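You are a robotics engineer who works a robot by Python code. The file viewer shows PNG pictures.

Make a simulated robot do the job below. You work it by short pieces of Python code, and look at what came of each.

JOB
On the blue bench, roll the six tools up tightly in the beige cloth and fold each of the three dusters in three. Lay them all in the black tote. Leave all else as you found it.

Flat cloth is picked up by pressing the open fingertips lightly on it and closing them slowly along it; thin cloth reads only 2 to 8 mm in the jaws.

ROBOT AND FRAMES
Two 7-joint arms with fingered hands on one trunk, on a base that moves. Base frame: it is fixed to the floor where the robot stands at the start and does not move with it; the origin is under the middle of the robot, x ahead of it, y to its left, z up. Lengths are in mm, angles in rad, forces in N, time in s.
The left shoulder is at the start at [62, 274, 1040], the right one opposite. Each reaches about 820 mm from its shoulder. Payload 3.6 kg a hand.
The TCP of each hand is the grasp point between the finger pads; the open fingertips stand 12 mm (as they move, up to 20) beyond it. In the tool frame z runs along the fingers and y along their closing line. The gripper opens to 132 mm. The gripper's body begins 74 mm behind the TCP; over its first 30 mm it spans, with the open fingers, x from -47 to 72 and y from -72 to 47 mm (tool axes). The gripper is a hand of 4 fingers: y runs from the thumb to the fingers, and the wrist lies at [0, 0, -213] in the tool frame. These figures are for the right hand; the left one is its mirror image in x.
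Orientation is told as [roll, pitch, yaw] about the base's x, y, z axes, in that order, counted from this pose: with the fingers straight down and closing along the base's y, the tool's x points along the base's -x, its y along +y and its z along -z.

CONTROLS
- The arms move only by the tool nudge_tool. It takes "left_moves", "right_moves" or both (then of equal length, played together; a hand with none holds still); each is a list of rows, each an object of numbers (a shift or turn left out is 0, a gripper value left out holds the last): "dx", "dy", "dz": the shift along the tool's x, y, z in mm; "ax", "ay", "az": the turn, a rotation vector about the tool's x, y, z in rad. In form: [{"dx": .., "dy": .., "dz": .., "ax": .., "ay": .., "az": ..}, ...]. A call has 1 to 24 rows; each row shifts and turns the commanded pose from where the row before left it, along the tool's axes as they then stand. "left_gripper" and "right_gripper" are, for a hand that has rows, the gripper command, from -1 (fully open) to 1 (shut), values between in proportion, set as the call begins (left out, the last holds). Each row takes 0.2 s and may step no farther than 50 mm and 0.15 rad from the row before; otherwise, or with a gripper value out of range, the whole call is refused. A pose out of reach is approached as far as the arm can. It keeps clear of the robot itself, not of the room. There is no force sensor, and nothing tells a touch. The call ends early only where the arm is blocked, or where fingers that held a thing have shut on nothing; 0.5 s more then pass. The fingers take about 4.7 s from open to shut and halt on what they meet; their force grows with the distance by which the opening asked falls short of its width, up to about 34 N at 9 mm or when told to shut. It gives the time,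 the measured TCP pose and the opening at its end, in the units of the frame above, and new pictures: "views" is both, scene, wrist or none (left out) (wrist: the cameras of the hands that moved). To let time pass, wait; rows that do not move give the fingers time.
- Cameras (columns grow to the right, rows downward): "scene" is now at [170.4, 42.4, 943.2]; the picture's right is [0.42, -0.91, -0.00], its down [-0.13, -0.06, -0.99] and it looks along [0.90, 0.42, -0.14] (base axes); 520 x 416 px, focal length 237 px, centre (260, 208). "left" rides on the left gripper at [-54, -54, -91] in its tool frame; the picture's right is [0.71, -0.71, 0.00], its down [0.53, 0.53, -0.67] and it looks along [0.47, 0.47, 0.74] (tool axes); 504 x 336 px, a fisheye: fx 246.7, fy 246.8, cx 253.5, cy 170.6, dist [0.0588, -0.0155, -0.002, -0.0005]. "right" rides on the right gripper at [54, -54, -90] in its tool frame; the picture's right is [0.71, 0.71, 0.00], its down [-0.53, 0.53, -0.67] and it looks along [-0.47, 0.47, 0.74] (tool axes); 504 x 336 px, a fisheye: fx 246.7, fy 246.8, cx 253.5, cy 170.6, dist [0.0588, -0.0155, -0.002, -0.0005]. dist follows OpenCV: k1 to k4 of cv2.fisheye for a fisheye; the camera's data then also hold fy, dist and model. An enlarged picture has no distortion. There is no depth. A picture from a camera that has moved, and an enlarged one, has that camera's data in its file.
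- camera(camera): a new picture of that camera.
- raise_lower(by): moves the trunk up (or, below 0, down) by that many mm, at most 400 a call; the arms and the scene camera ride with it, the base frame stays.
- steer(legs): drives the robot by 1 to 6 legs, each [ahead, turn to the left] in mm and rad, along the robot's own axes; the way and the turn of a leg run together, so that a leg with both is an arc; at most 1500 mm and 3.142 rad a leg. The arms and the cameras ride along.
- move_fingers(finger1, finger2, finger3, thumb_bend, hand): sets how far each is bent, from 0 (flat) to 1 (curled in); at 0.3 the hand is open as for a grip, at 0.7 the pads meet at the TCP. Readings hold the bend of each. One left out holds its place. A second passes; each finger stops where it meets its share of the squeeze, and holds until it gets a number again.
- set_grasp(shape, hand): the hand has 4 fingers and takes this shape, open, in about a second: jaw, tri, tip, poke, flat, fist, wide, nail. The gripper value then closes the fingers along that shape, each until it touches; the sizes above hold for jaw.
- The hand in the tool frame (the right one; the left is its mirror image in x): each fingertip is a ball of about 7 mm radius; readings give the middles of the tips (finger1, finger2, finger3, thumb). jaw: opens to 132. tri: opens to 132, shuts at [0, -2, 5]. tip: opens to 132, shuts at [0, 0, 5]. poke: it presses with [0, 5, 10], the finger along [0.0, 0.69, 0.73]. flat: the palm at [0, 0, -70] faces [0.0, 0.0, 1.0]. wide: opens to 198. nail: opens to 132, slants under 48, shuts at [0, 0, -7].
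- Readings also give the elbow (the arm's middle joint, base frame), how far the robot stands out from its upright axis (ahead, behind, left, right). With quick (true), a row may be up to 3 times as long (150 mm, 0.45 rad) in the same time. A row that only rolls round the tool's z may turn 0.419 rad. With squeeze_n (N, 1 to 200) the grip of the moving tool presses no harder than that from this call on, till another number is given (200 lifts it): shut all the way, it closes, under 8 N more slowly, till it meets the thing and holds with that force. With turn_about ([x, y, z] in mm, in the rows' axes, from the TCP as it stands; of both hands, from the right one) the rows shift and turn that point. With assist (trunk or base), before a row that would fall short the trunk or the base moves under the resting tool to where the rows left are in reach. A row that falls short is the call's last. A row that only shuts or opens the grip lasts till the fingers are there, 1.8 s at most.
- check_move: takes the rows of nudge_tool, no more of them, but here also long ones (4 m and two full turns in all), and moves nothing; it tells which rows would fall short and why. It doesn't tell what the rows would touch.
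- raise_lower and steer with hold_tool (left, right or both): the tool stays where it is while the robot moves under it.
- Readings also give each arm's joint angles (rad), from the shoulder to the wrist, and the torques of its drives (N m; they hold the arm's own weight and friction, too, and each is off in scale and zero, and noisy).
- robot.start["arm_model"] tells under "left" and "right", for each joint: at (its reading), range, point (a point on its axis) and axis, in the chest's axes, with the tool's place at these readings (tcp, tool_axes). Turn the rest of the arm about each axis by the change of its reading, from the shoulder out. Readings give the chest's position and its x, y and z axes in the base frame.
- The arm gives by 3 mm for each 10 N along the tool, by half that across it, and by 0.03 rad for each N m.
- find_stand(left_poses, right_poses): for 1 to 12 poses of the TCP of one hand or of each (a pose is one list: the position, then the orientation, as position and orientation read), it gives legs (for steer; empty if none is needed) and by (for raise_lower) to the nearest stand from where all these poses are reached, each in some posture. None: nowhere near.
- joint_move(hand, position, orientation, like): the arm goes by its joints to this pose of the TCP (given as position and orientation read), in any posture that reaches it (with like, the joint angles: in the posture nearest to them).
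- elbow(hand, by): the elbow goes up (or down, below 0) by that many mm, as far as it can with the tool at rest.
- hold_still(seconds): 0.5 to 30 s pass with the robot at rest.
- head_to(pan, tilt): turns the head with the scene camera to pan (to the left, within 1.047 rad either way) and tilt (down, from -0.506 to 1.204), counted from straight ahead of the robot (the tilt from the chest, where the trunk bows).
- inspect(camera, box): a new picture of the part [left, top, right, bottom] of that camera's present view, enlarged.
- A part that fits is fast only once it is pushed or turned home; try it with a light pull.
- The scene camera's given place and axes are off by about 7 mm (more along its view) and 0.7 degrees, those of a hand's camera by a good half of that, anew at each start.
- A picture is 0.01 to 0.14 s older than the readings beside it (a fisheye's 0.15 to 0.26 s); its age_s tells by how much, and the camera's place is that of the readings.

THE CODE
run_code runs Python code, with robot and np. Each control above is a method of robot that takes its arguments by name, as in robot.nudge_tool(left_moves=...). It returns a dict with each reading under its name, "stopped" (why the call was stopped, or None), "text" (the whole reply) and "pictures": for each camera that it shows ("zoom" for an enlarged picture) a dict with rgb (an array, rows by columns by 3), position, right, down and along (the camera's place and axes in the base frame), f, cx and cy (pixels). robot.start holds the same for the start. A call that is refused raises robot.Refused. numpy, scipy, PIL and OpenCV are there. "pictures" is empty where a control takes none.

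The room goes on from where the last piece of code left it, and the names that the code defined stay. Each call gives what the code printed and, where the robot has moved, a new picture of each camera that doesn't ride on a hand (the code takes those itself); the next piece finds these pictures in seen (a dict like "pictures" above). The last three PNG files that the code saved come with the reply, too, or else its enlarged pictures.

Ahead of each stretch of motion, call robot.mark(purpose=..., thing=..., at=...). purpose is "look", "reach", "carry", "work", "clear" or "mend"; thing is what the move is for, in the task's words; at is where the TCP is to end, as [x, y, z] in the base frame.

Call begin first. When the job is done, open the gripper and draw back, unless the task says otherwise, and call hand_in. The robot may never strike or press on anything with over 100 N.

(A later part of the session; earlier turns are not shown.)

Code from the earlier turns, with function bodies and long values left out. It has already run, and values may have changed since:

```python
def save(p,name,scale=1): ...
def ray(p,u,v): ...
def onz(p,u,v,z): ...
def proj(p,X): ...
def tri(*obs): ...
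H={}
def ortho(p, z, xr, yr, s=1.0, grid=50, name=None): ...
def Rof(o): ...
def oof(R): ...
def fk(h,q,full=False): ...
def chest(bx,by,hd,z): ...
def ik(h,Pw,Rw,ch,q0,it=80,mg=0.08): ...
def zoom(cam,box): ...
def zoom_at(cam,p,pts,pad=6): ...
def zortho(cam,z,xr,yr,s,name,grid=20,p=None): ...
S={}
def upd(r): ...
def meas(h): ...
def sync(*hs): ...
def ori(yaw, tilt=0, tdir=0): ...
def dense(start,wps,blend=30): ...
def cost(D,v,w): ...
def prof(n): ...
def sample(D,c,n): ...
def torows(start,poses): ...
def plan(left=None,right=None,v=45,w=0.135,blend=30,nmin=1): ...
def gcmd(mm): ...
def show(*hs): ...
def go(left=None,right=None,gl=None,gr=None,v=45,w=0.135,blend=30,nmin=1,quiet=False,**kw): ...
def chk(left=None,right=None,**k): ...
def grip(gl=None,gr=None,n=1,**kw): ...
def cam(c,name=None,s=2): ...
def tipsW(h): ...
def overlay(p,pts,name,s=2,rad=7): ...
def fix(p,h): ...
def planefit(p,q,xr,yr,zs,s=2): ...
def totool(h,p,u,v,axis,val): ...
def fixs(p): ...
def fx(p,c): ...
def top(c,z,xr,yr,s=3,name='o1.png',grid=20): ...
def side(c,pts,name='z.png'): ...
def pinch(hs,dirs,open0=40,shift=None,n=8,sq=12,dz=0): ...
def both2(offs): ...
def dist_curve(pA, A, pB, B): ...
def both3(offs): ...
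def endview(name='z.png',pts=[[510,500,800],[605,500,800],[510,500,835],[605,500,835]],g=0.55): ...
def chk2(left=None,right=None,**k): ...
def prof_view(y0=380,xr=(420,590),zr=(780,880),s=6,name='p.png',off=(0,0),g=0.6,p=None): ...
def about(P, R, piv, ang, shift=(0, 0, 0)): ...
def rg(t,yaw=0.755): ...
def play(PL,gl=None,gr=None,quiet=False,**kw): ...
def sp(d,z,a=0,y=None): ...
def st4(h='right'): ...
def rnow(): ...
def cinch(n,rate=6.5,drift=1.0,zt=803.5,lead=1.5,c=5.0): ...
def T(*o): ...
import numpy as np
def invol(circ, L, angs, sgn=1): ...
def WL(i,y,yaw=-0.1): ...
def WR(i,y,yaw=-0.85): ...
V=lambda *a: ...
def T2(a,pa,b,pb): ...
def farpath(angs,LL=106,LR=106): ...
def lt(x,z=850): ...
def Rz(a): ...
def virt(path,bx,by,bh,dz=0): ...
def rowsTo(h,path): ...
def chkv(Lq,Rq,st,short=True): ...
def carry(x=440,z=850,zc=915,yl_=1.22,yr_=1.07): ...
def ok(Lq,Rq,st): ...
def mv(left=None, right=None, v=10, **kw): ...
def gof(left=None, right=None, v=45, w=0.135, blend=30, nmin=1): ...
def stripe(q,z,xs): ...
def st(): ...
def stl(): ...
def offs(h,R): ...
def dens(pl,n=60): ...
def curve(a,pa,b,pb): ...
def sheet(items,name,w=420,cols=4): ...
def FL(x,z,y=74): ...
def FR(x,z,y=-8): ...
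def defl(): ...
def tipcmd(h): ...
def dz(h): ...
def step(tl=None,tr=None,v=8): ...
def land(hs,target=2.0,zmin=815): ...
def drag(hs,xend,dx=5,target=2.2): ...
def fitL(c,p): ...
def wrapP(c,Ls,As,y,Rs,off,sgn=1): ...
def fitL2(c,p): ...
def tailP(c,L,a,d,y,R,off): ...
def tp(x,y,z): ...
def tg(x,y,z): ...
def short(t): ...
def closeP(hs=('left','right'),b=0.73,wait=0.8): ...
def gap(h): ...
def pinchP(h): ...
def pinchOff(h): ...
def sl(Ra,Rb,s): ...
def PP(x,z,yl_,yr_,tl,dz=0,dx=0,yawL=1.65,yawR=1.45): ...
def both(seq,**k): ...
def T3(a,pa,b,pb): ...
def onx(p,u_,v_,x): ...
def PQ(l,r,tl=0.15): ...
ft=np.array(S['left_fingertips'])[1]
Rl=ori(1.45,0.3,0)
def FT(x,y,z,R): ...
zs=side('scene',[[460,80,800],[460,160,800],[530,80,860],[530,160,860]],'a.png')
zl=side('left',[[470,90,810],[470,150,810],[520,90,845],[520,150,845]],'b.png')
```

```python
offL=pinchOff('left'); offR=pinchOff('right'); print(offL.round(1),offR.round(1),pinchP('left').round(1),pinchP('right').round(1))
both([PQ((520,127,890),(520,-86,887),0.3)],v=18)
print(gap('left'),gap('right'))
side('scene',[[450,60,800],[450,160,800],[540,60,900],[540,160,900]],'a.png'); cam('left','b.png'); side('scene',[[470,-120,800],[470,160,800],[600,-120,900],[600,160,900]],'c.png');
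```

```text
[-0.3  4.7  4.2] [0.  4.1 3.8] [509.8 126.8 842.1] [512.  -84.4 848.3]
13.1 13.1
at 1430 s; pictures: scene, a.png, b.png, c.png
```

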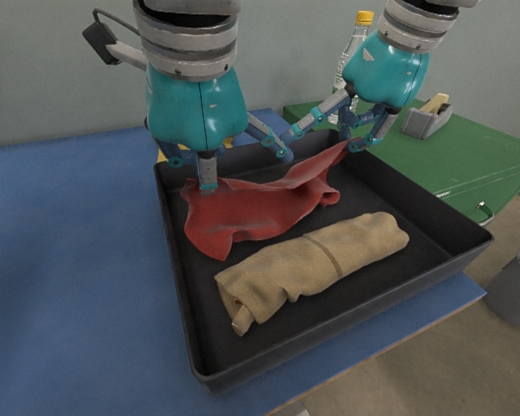

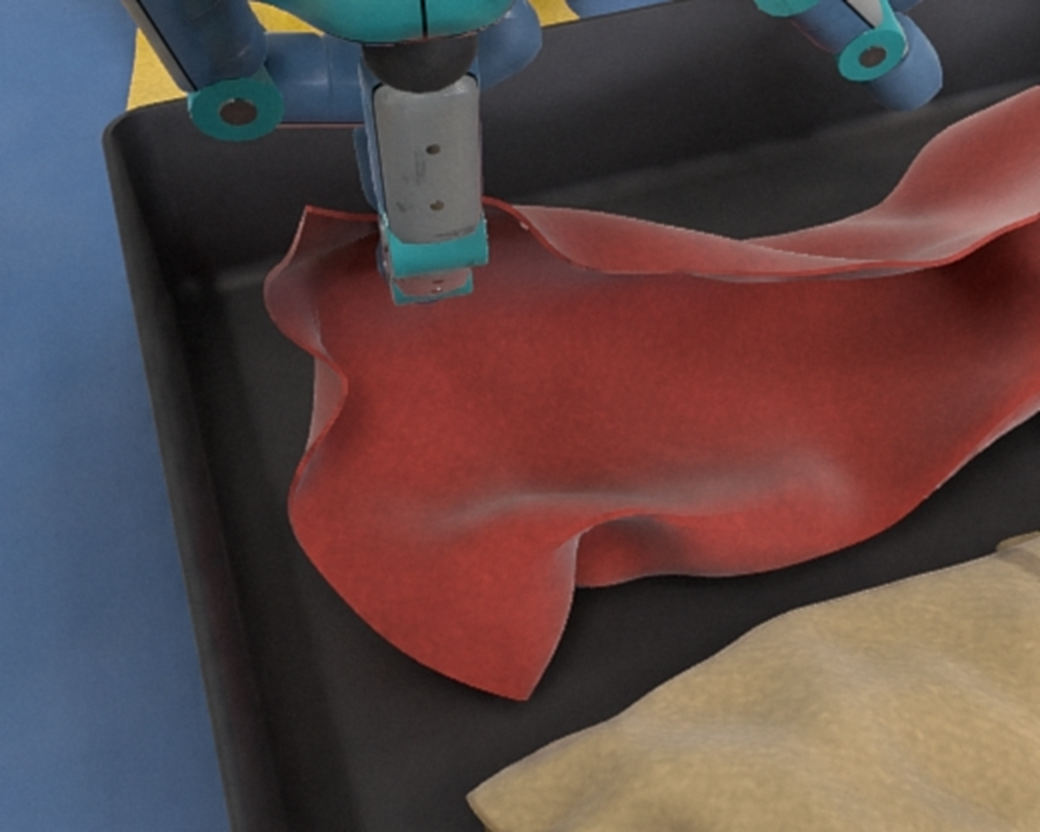

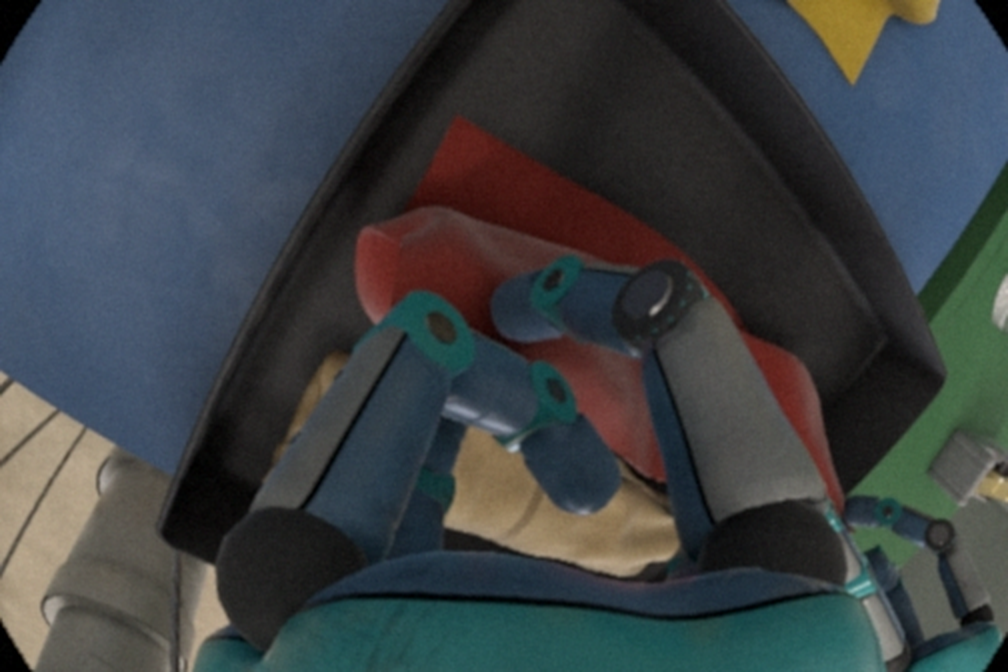

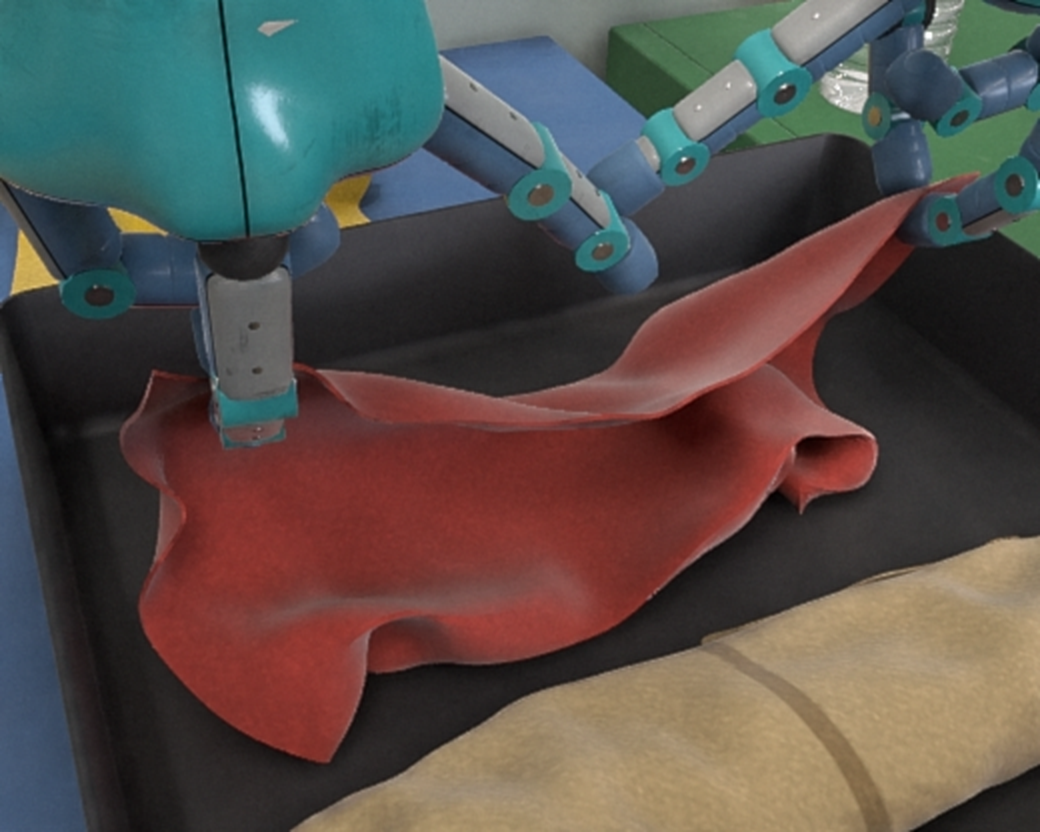

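```python
kw=dict(yawL=1.52,yawR=1.52)
seq=[PP(540,960,131,-92,0.35,dz=3,**kw),PP(575,1072,133,-95,0.35,dz=3,**kw)]
print(chk2([s[0] for s in seq],[s[1] for s in seq]))
both(seq,v=28)
upd(robot.hold_still(seconds=0.5))
print(gap('left'),gap('right')); print(pinchP('left').round(1),pinchP('right').round(1))
cam('scene','a.png'); cam('left','b.png'); cam('right','c.png');
```

```text
every row is in reach
13.1 13.1
[ 574.7  132.7 1075.5] [ 574.8  -95.9 1072.2]
at 1435 s; pictures: scene, a.png, b.png, c.png
```

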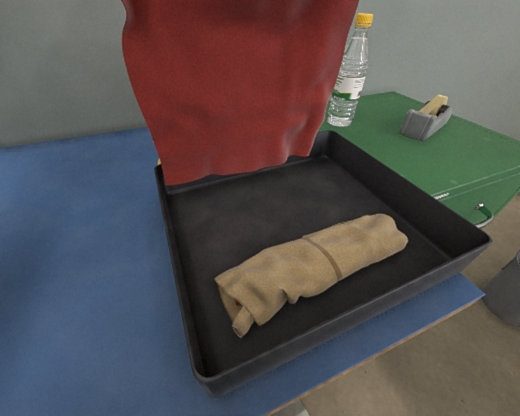

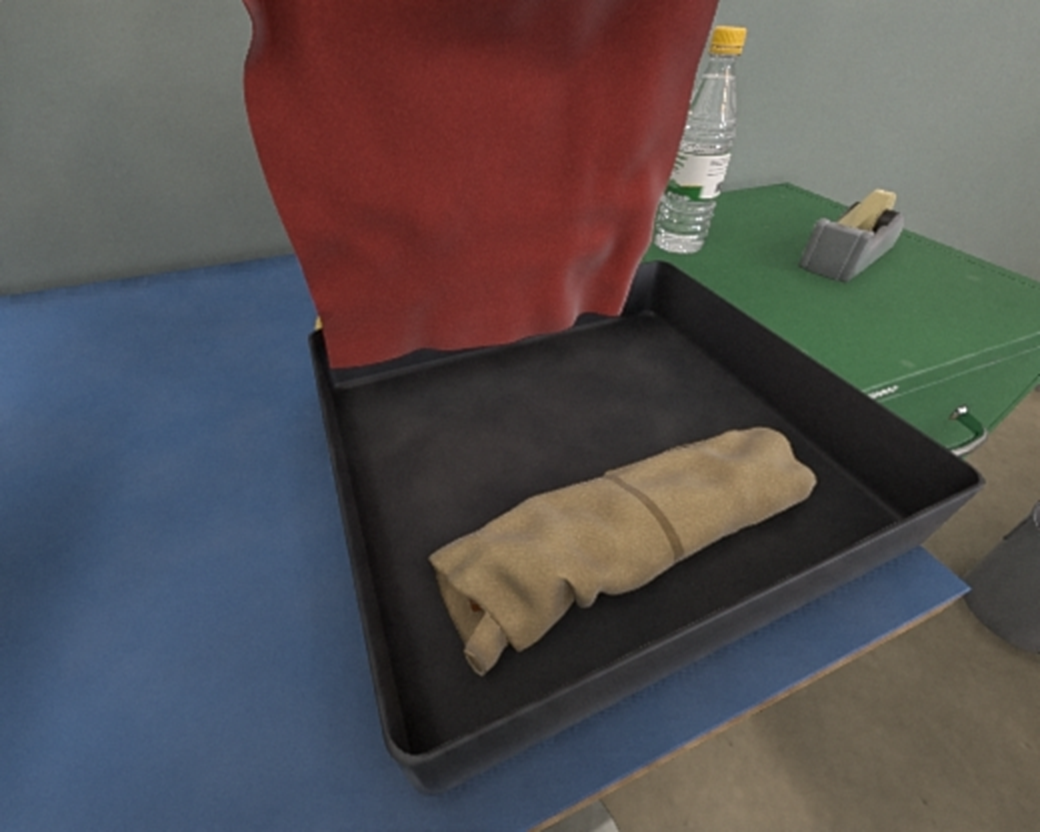

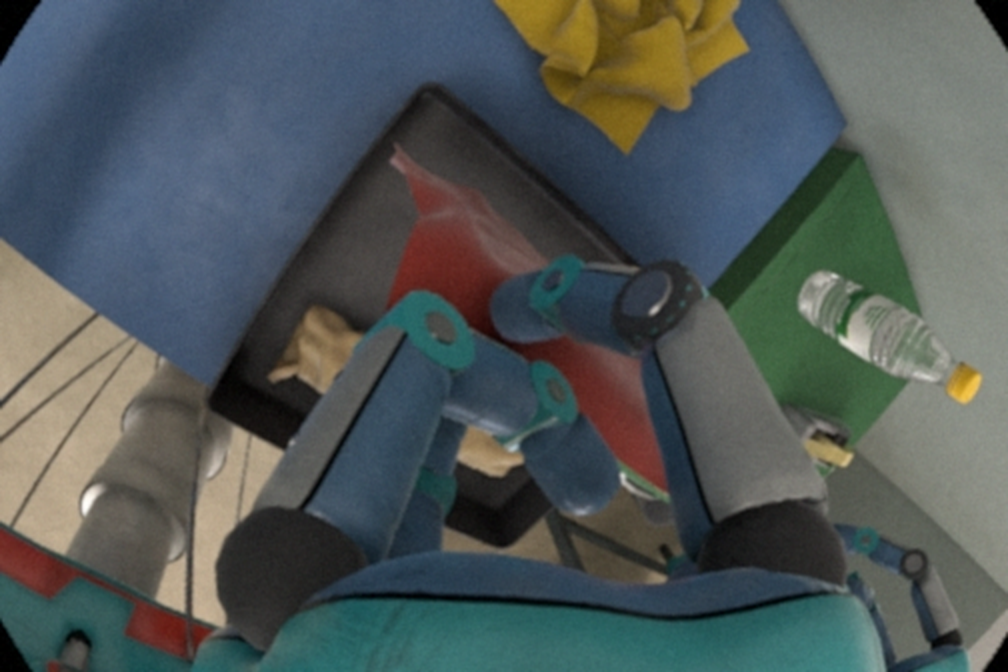

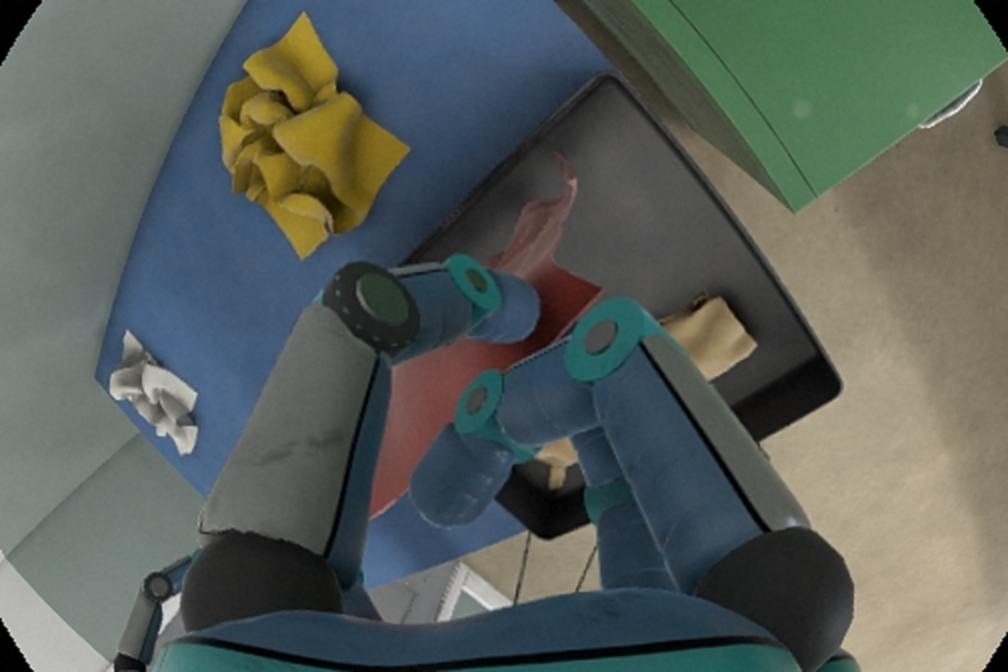

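```python
ps=fx(H['scene'],'scene'); pl=fx(H['left'],'left'); pr=fx(H['right'],'right')
print(T3(ps,(331,368),pl,(395,145)),T3(ps,(620,317),pr,(560,153)))
for q in [(331,368),(420,348),(480,347),(575,322),(620,317),(247,80),(655,220)]: print(q,onx(ps,q[0]/2,q[1]/2,566))
print(S.get('chest_position'))
side('left',[[560,100,1040],[560,170,1040],[590,100,1095],[590,170,1095]],'a.png'); side('right',[[560,-130,1040],[560,-60,1040],[590,-130,1095],[590,-60,1095]],'b.png');
```

```text
(array([581.5, 168.6, 856.4]), [0.4, 0.4]) (array([600.7, -85.3, 822.7]), [6.4, 6.4])
(331, 368) [566.  168.8 866.9]
(420, 348) [566.  108.  864.7]
(480, 347) [566.   63.  852.1]
(575, 322) [566.  -20.1 851.8]
(620, 317) [566.  -65.1 844.7]
(247, 80) [ 566.   163.4 1024.3]
(655, 220) [566.  -83.  923.5]
None
at 1435 s; pictures: a.png, b.png
```

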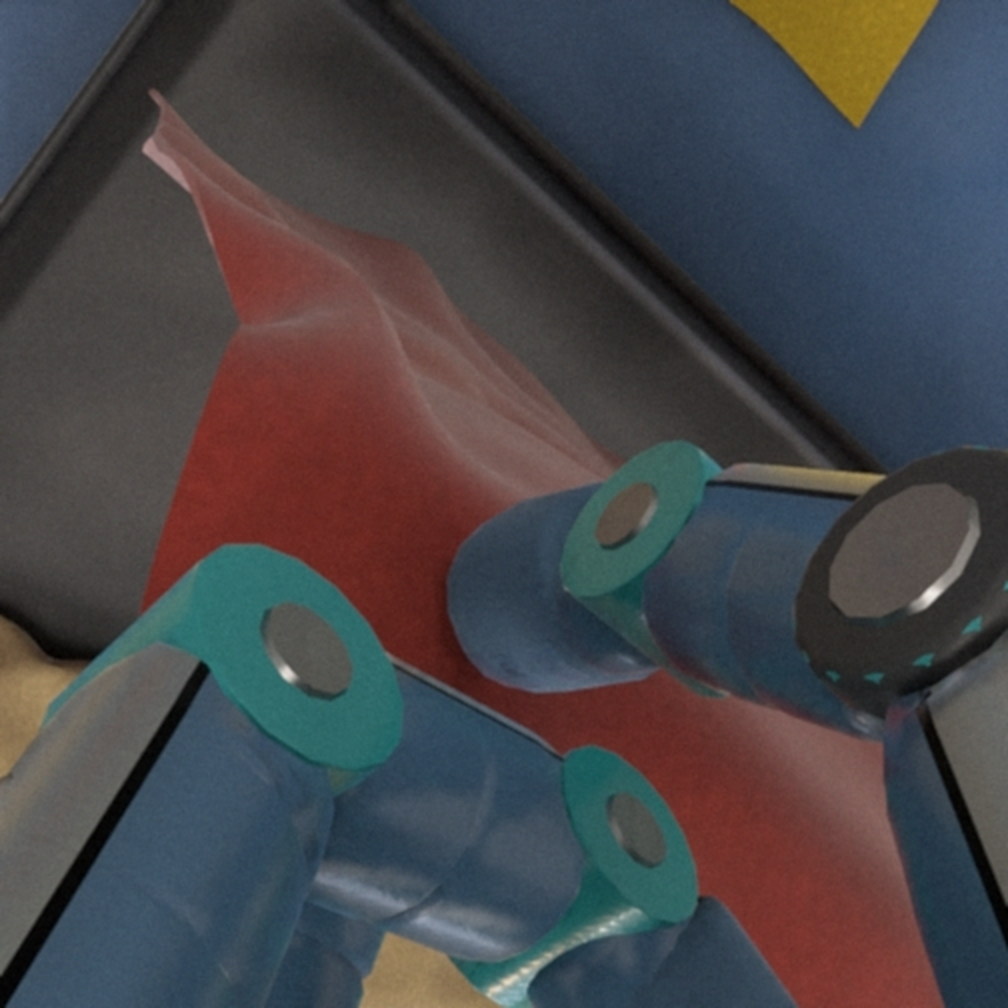

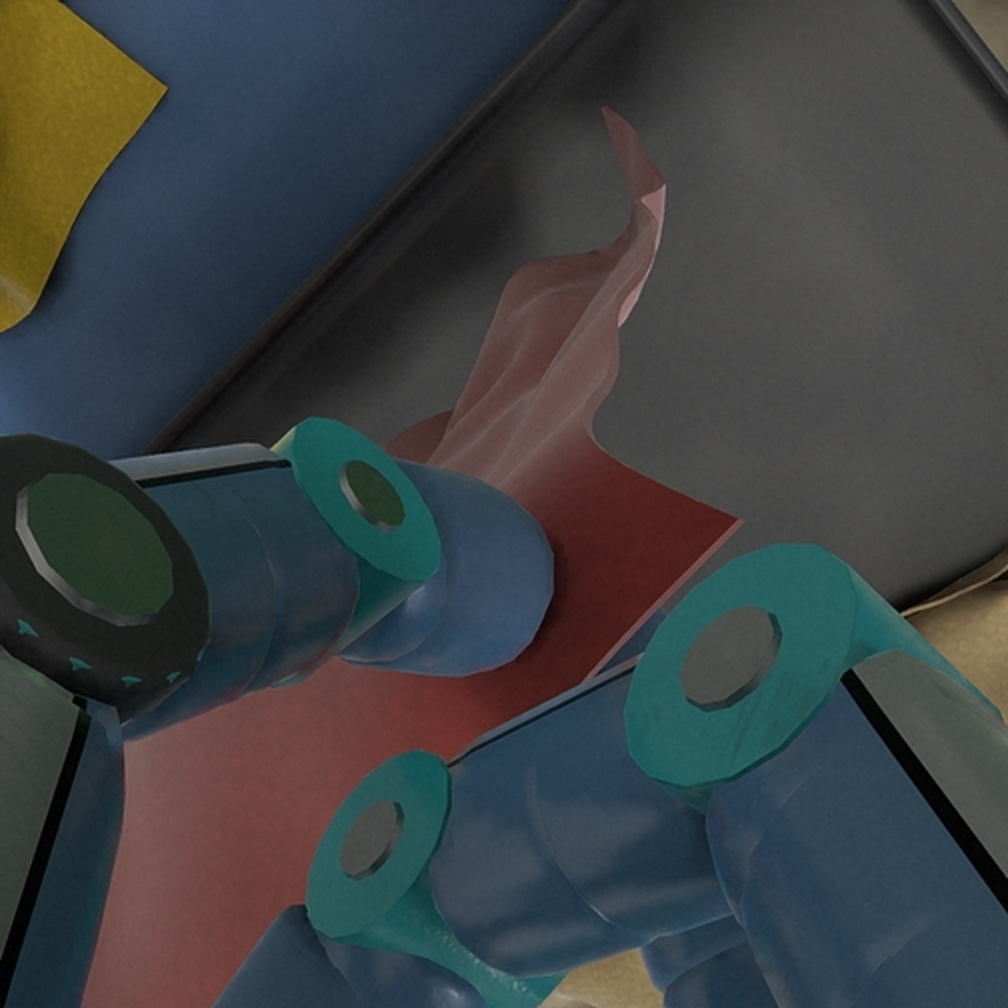

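```python
zf=803
def ZZ(x,h,tl=0.35,d=-19,dx=0,yl_=133,yr_=-95): return PP(x,zf+h,yl_,yr_,tl,dz=d,dx=dx,**kw)
robot.mark(purpose='work',thing='red duster, fold in three',at=[503,133,938])
both([ZZ(590,262,d=-14),ZZ(600,247),ZZ(586,234),ZZ(560,210),ZZ(503,154)],v=16,blend=10)
print(gap('left'),gap('right'))
side('scene',[[490,-135,800],[490,180,800],[620,-135,900],[620,180,900]],'a.png'); top('left',806,(480,640),(20,190),4,'b.png'); top('right',806,(480,640),(-145,25),4,'c.png');
```

```text
13.1 13.1
at 1438 s; pictures: scene, a.png, b.png, c.png
```

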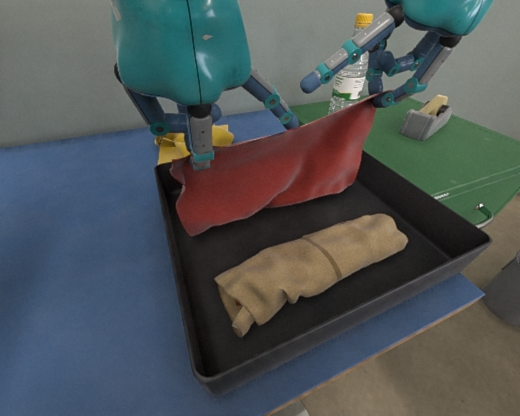

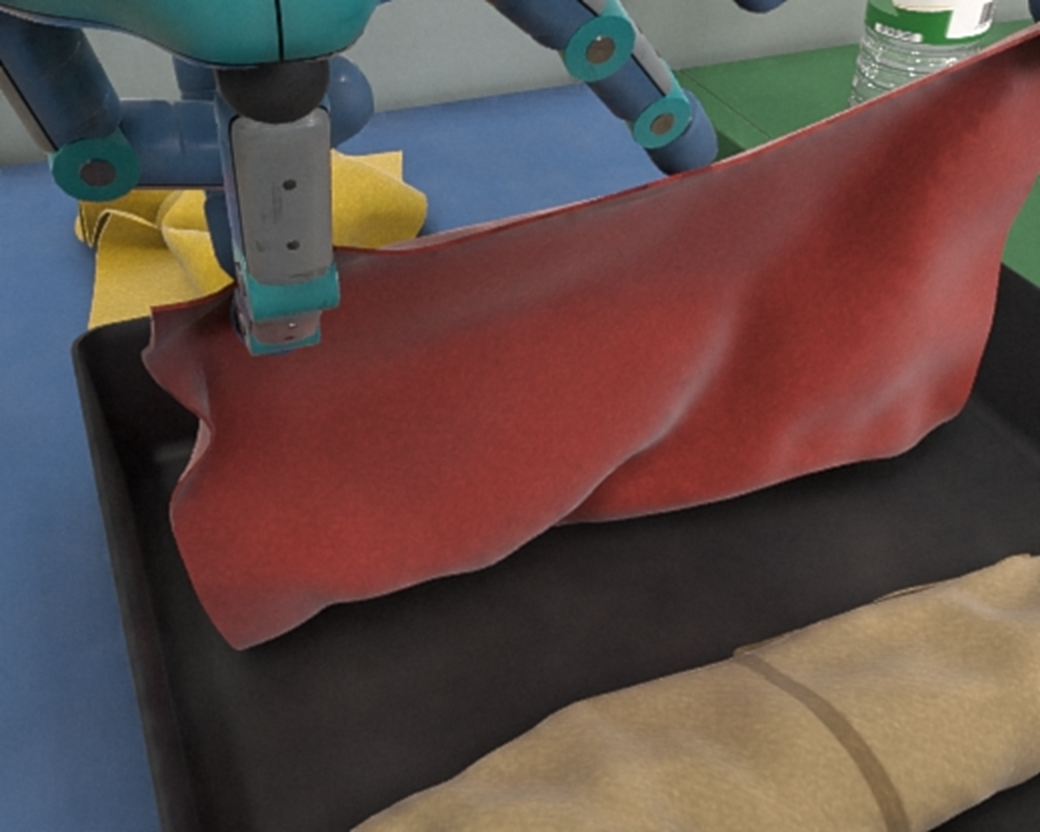

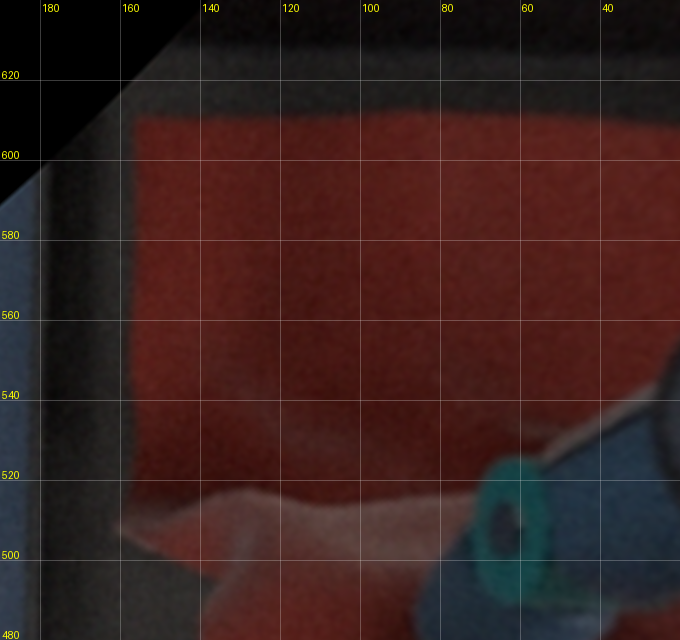

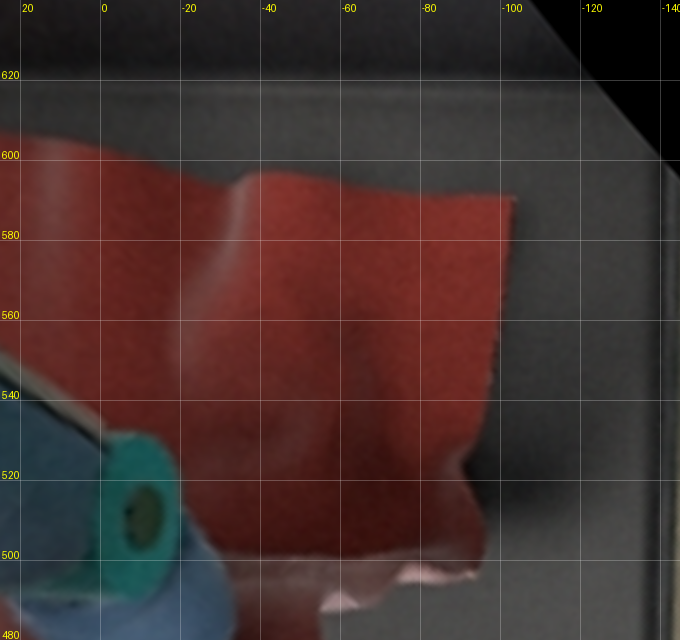

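```python
both([ZZ(502,153,d=-3,dx=-3)],v=10)
print(gap('left'),gap('right'))
side('scene',[[490,-135,800],[490,180,800],[620,-135,950],[620,180,950]],'a.png'); top('left',806,(480,640),(20,190),4,'b.png'); top('right',806,(480,640),(-145,25),4,'c.png');
```

```text
13.1 13.1
at 1440 s; pictures: scene, a.png, b.png, c.png
```

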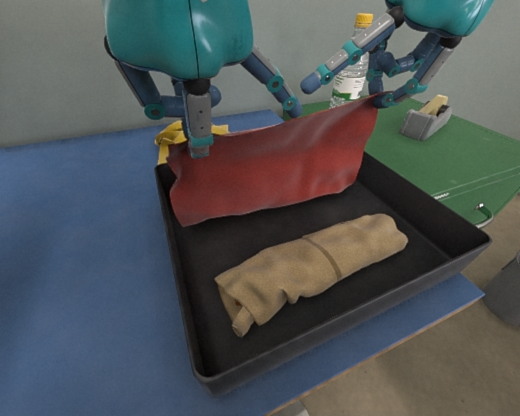

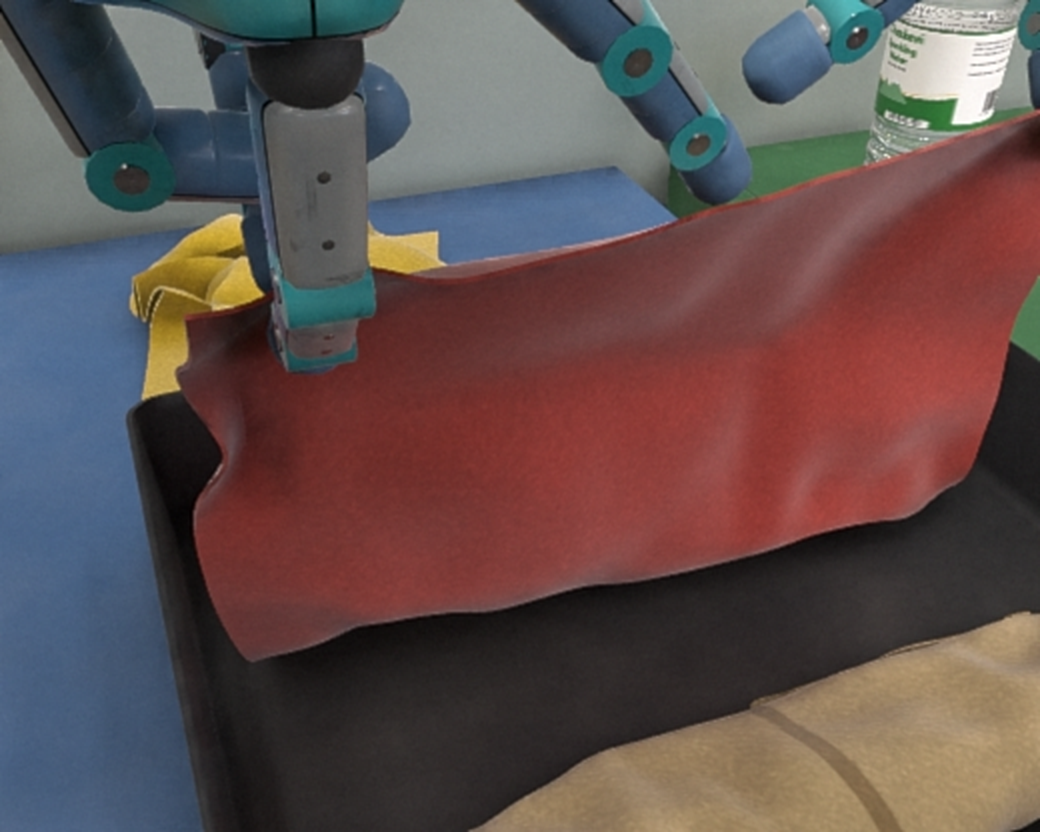

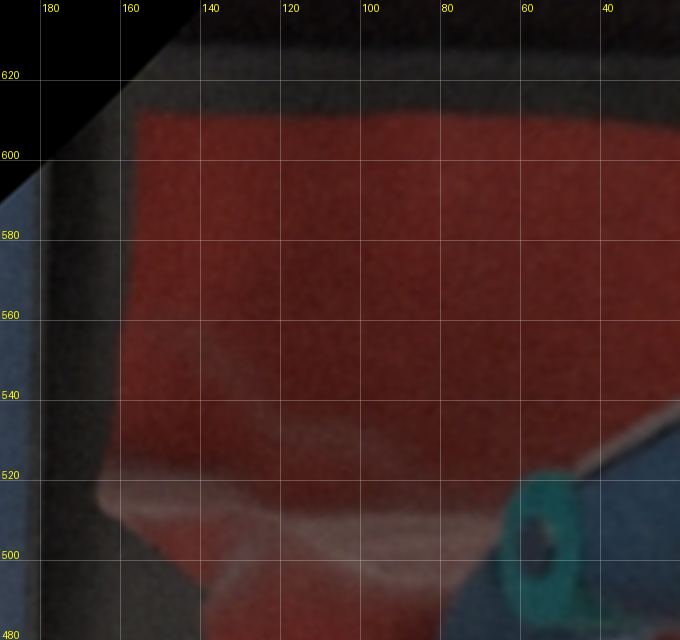

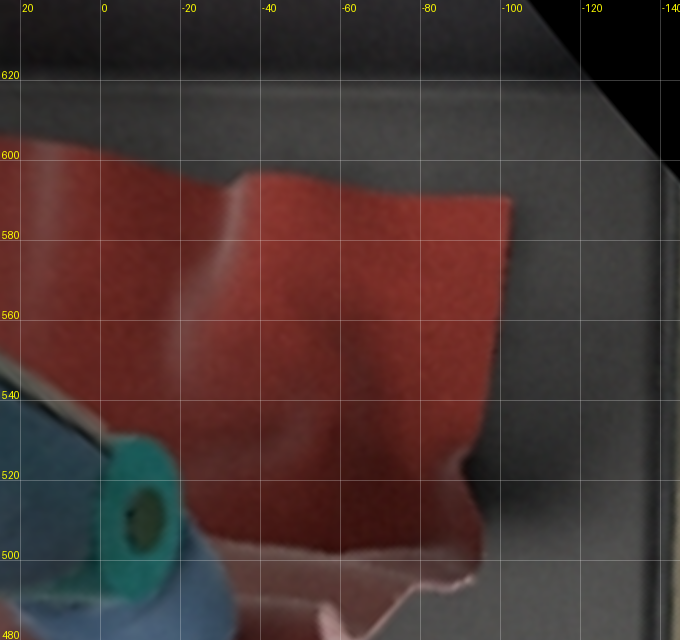

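```python
zs=side('scene',[[490,-135,800],[490,180,800],[620,-135,950],[620,180,950]],'a.png')
for q in [(250,658),(360,627),(480,610),(600,586),(750,553),(900,518),(965,480)]: print(q,onz(zs,q[0]/2,q[1]/2,810).round(0),onz(zs,q[0]/2,q[1]/2,820).round(0))
print(pinchP('left').round(1),pinchP('right').round(1))
cam('left','b.png'); cam('right','c.png');
```

```text
(250, 658) [538. 164. 810.] [528. 164. 820.]
(360, 627) [536. 126. 810.] [526. 127. 820.]
(480, 610) [526.  85. 810.] [516.  88. 820.]
(600, 586) [519.  41. 810.] [509.  46. 820.]
(750, 553) [510. -18. 810.] [501. -11. 820.]
(900, 518) [503. -83. 810.] [494. -73. 820.]
(965, 480) [ 511. -123.  810.] [ 502. -111.  820.]
[499.2 133.  953.6] [502.6 -95.5 956.4]
at 1440 s; pictures: a.png, b.png, c.png
```

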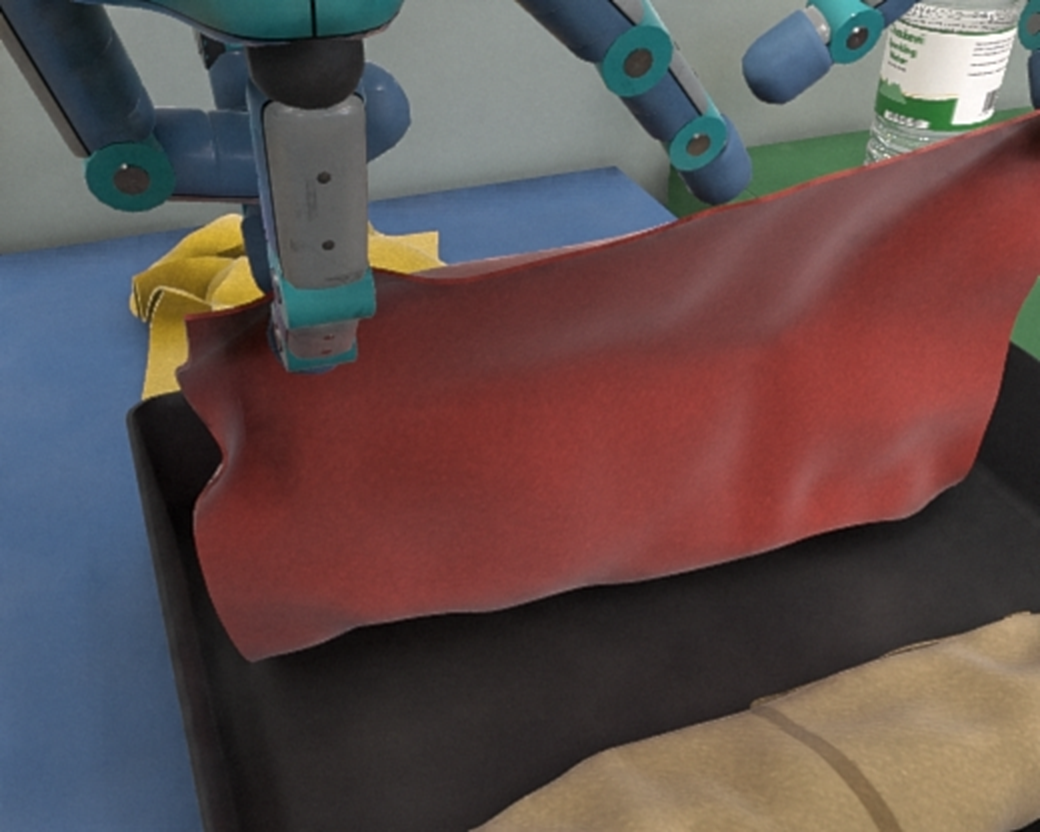

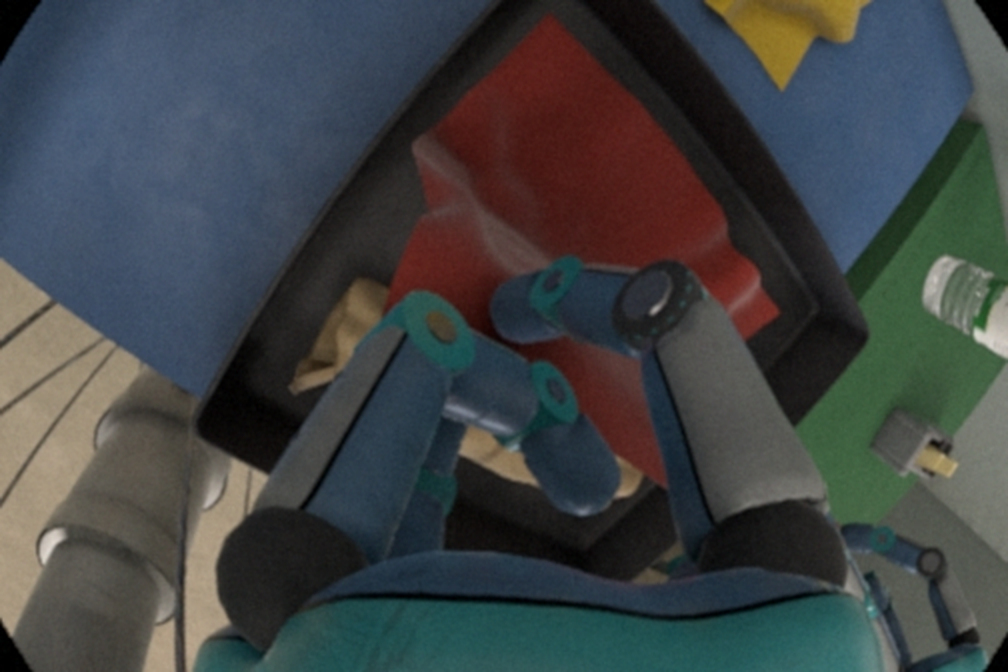

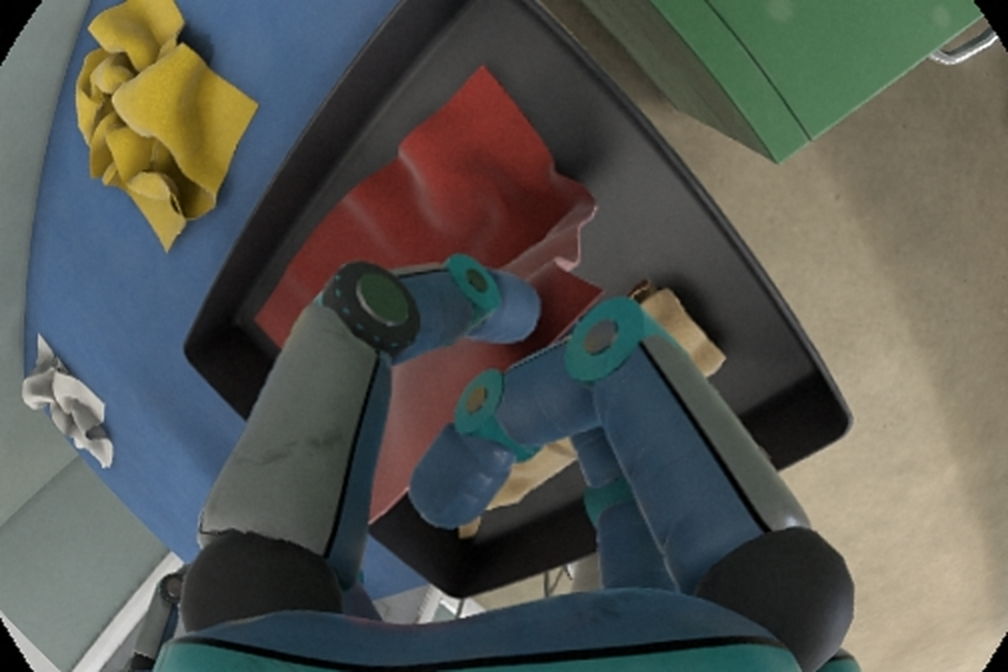

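```python
def ZQ(l,r,tl=0.35,yl_=132,yr_=-95): return PQ((l[0],yl_,zf+l[1]),(r[0],yr_,zf+r[1]),tl)
both([ZQ((508,138),(500,148)),ZQ((527,124),(510,139)),ZQ((600,52),(582,67))],v=16,blend=8)
print(gap('left'),gap('right'))
side('scene',[[490,-135,800],[490,180,800],[620,-135,900],[620,180,900]],'a.png'); cam('left','b.png'); cam('right','c.png');
```

```text
13.1 13.1
at 1442 s; pictures: scene, a.png, b.png, c.png
```

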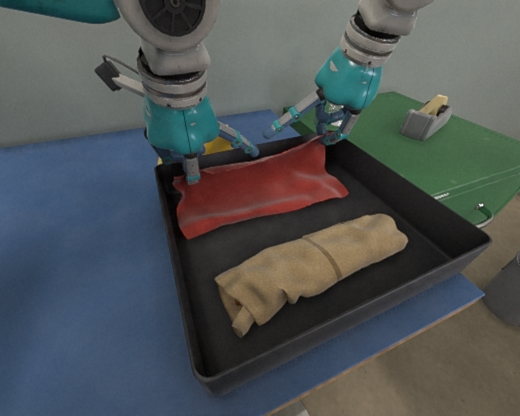

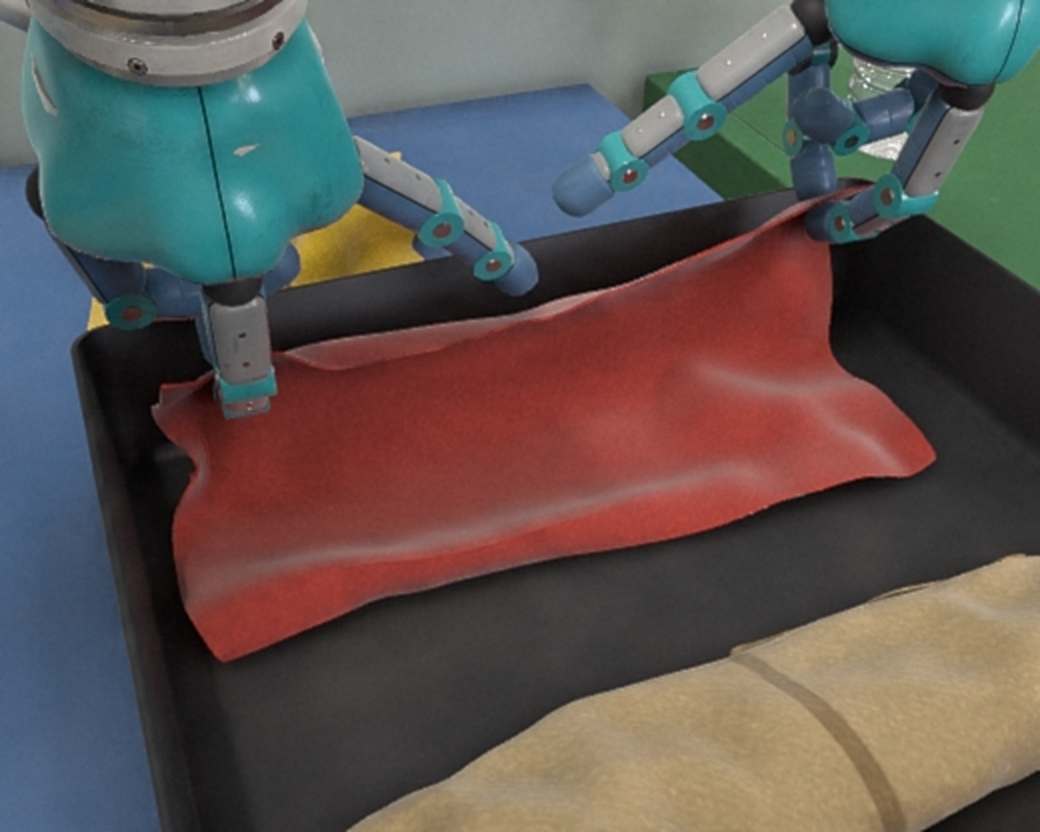

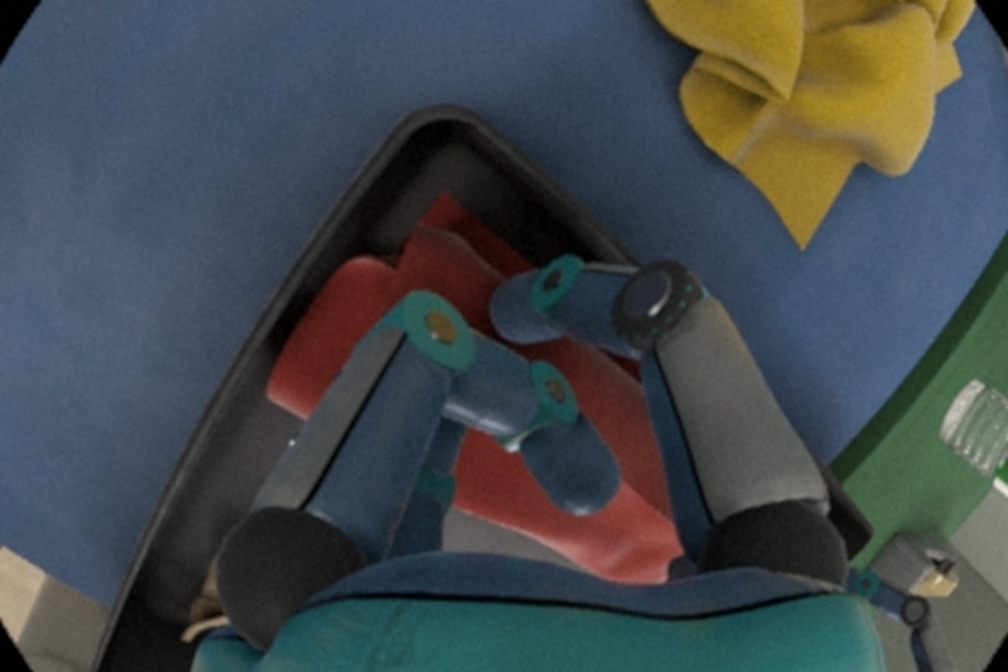

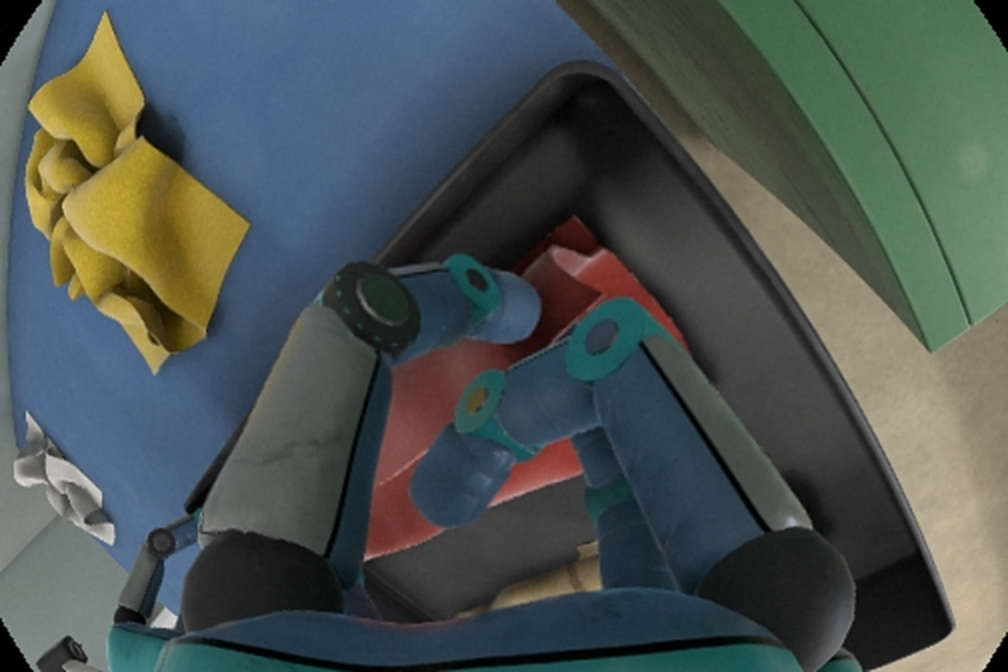

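```python
both([ZQ((587,43),(566,57),0.33),ZQ((570,33),(541,38),0.3,yl_=131),ZQ((558,28),(521,25),0.27,yl_=130)],v=12,blend=8)
print(gap('left'),gap('right')); stl(); st()
side('scene',[[490,-135,800],[490,180,800],[620,-135,880],[620,180,880]],'a.png'); cam('left','b.png'); cam('right','c.png');
```

```text
13.1 13.1
L cmd [560.9 129.3 834.7] err [0.9 0.4 1.3] [1.0, 0.66, 0.0, 0.74] [[553.0, 130.0, 827.0], [562.0, 129.0, 836.0]]
cmd [522.5 -96.7 832.4] err [1.5 1.2 0.3] [1.0, 0.68, 0.0, 0.72] [[516.0, -95.0, 823.0], [526.0, -96.0, 833.0]]
at 1444 s; pictures: scene, a.png, b.png, c.png
```

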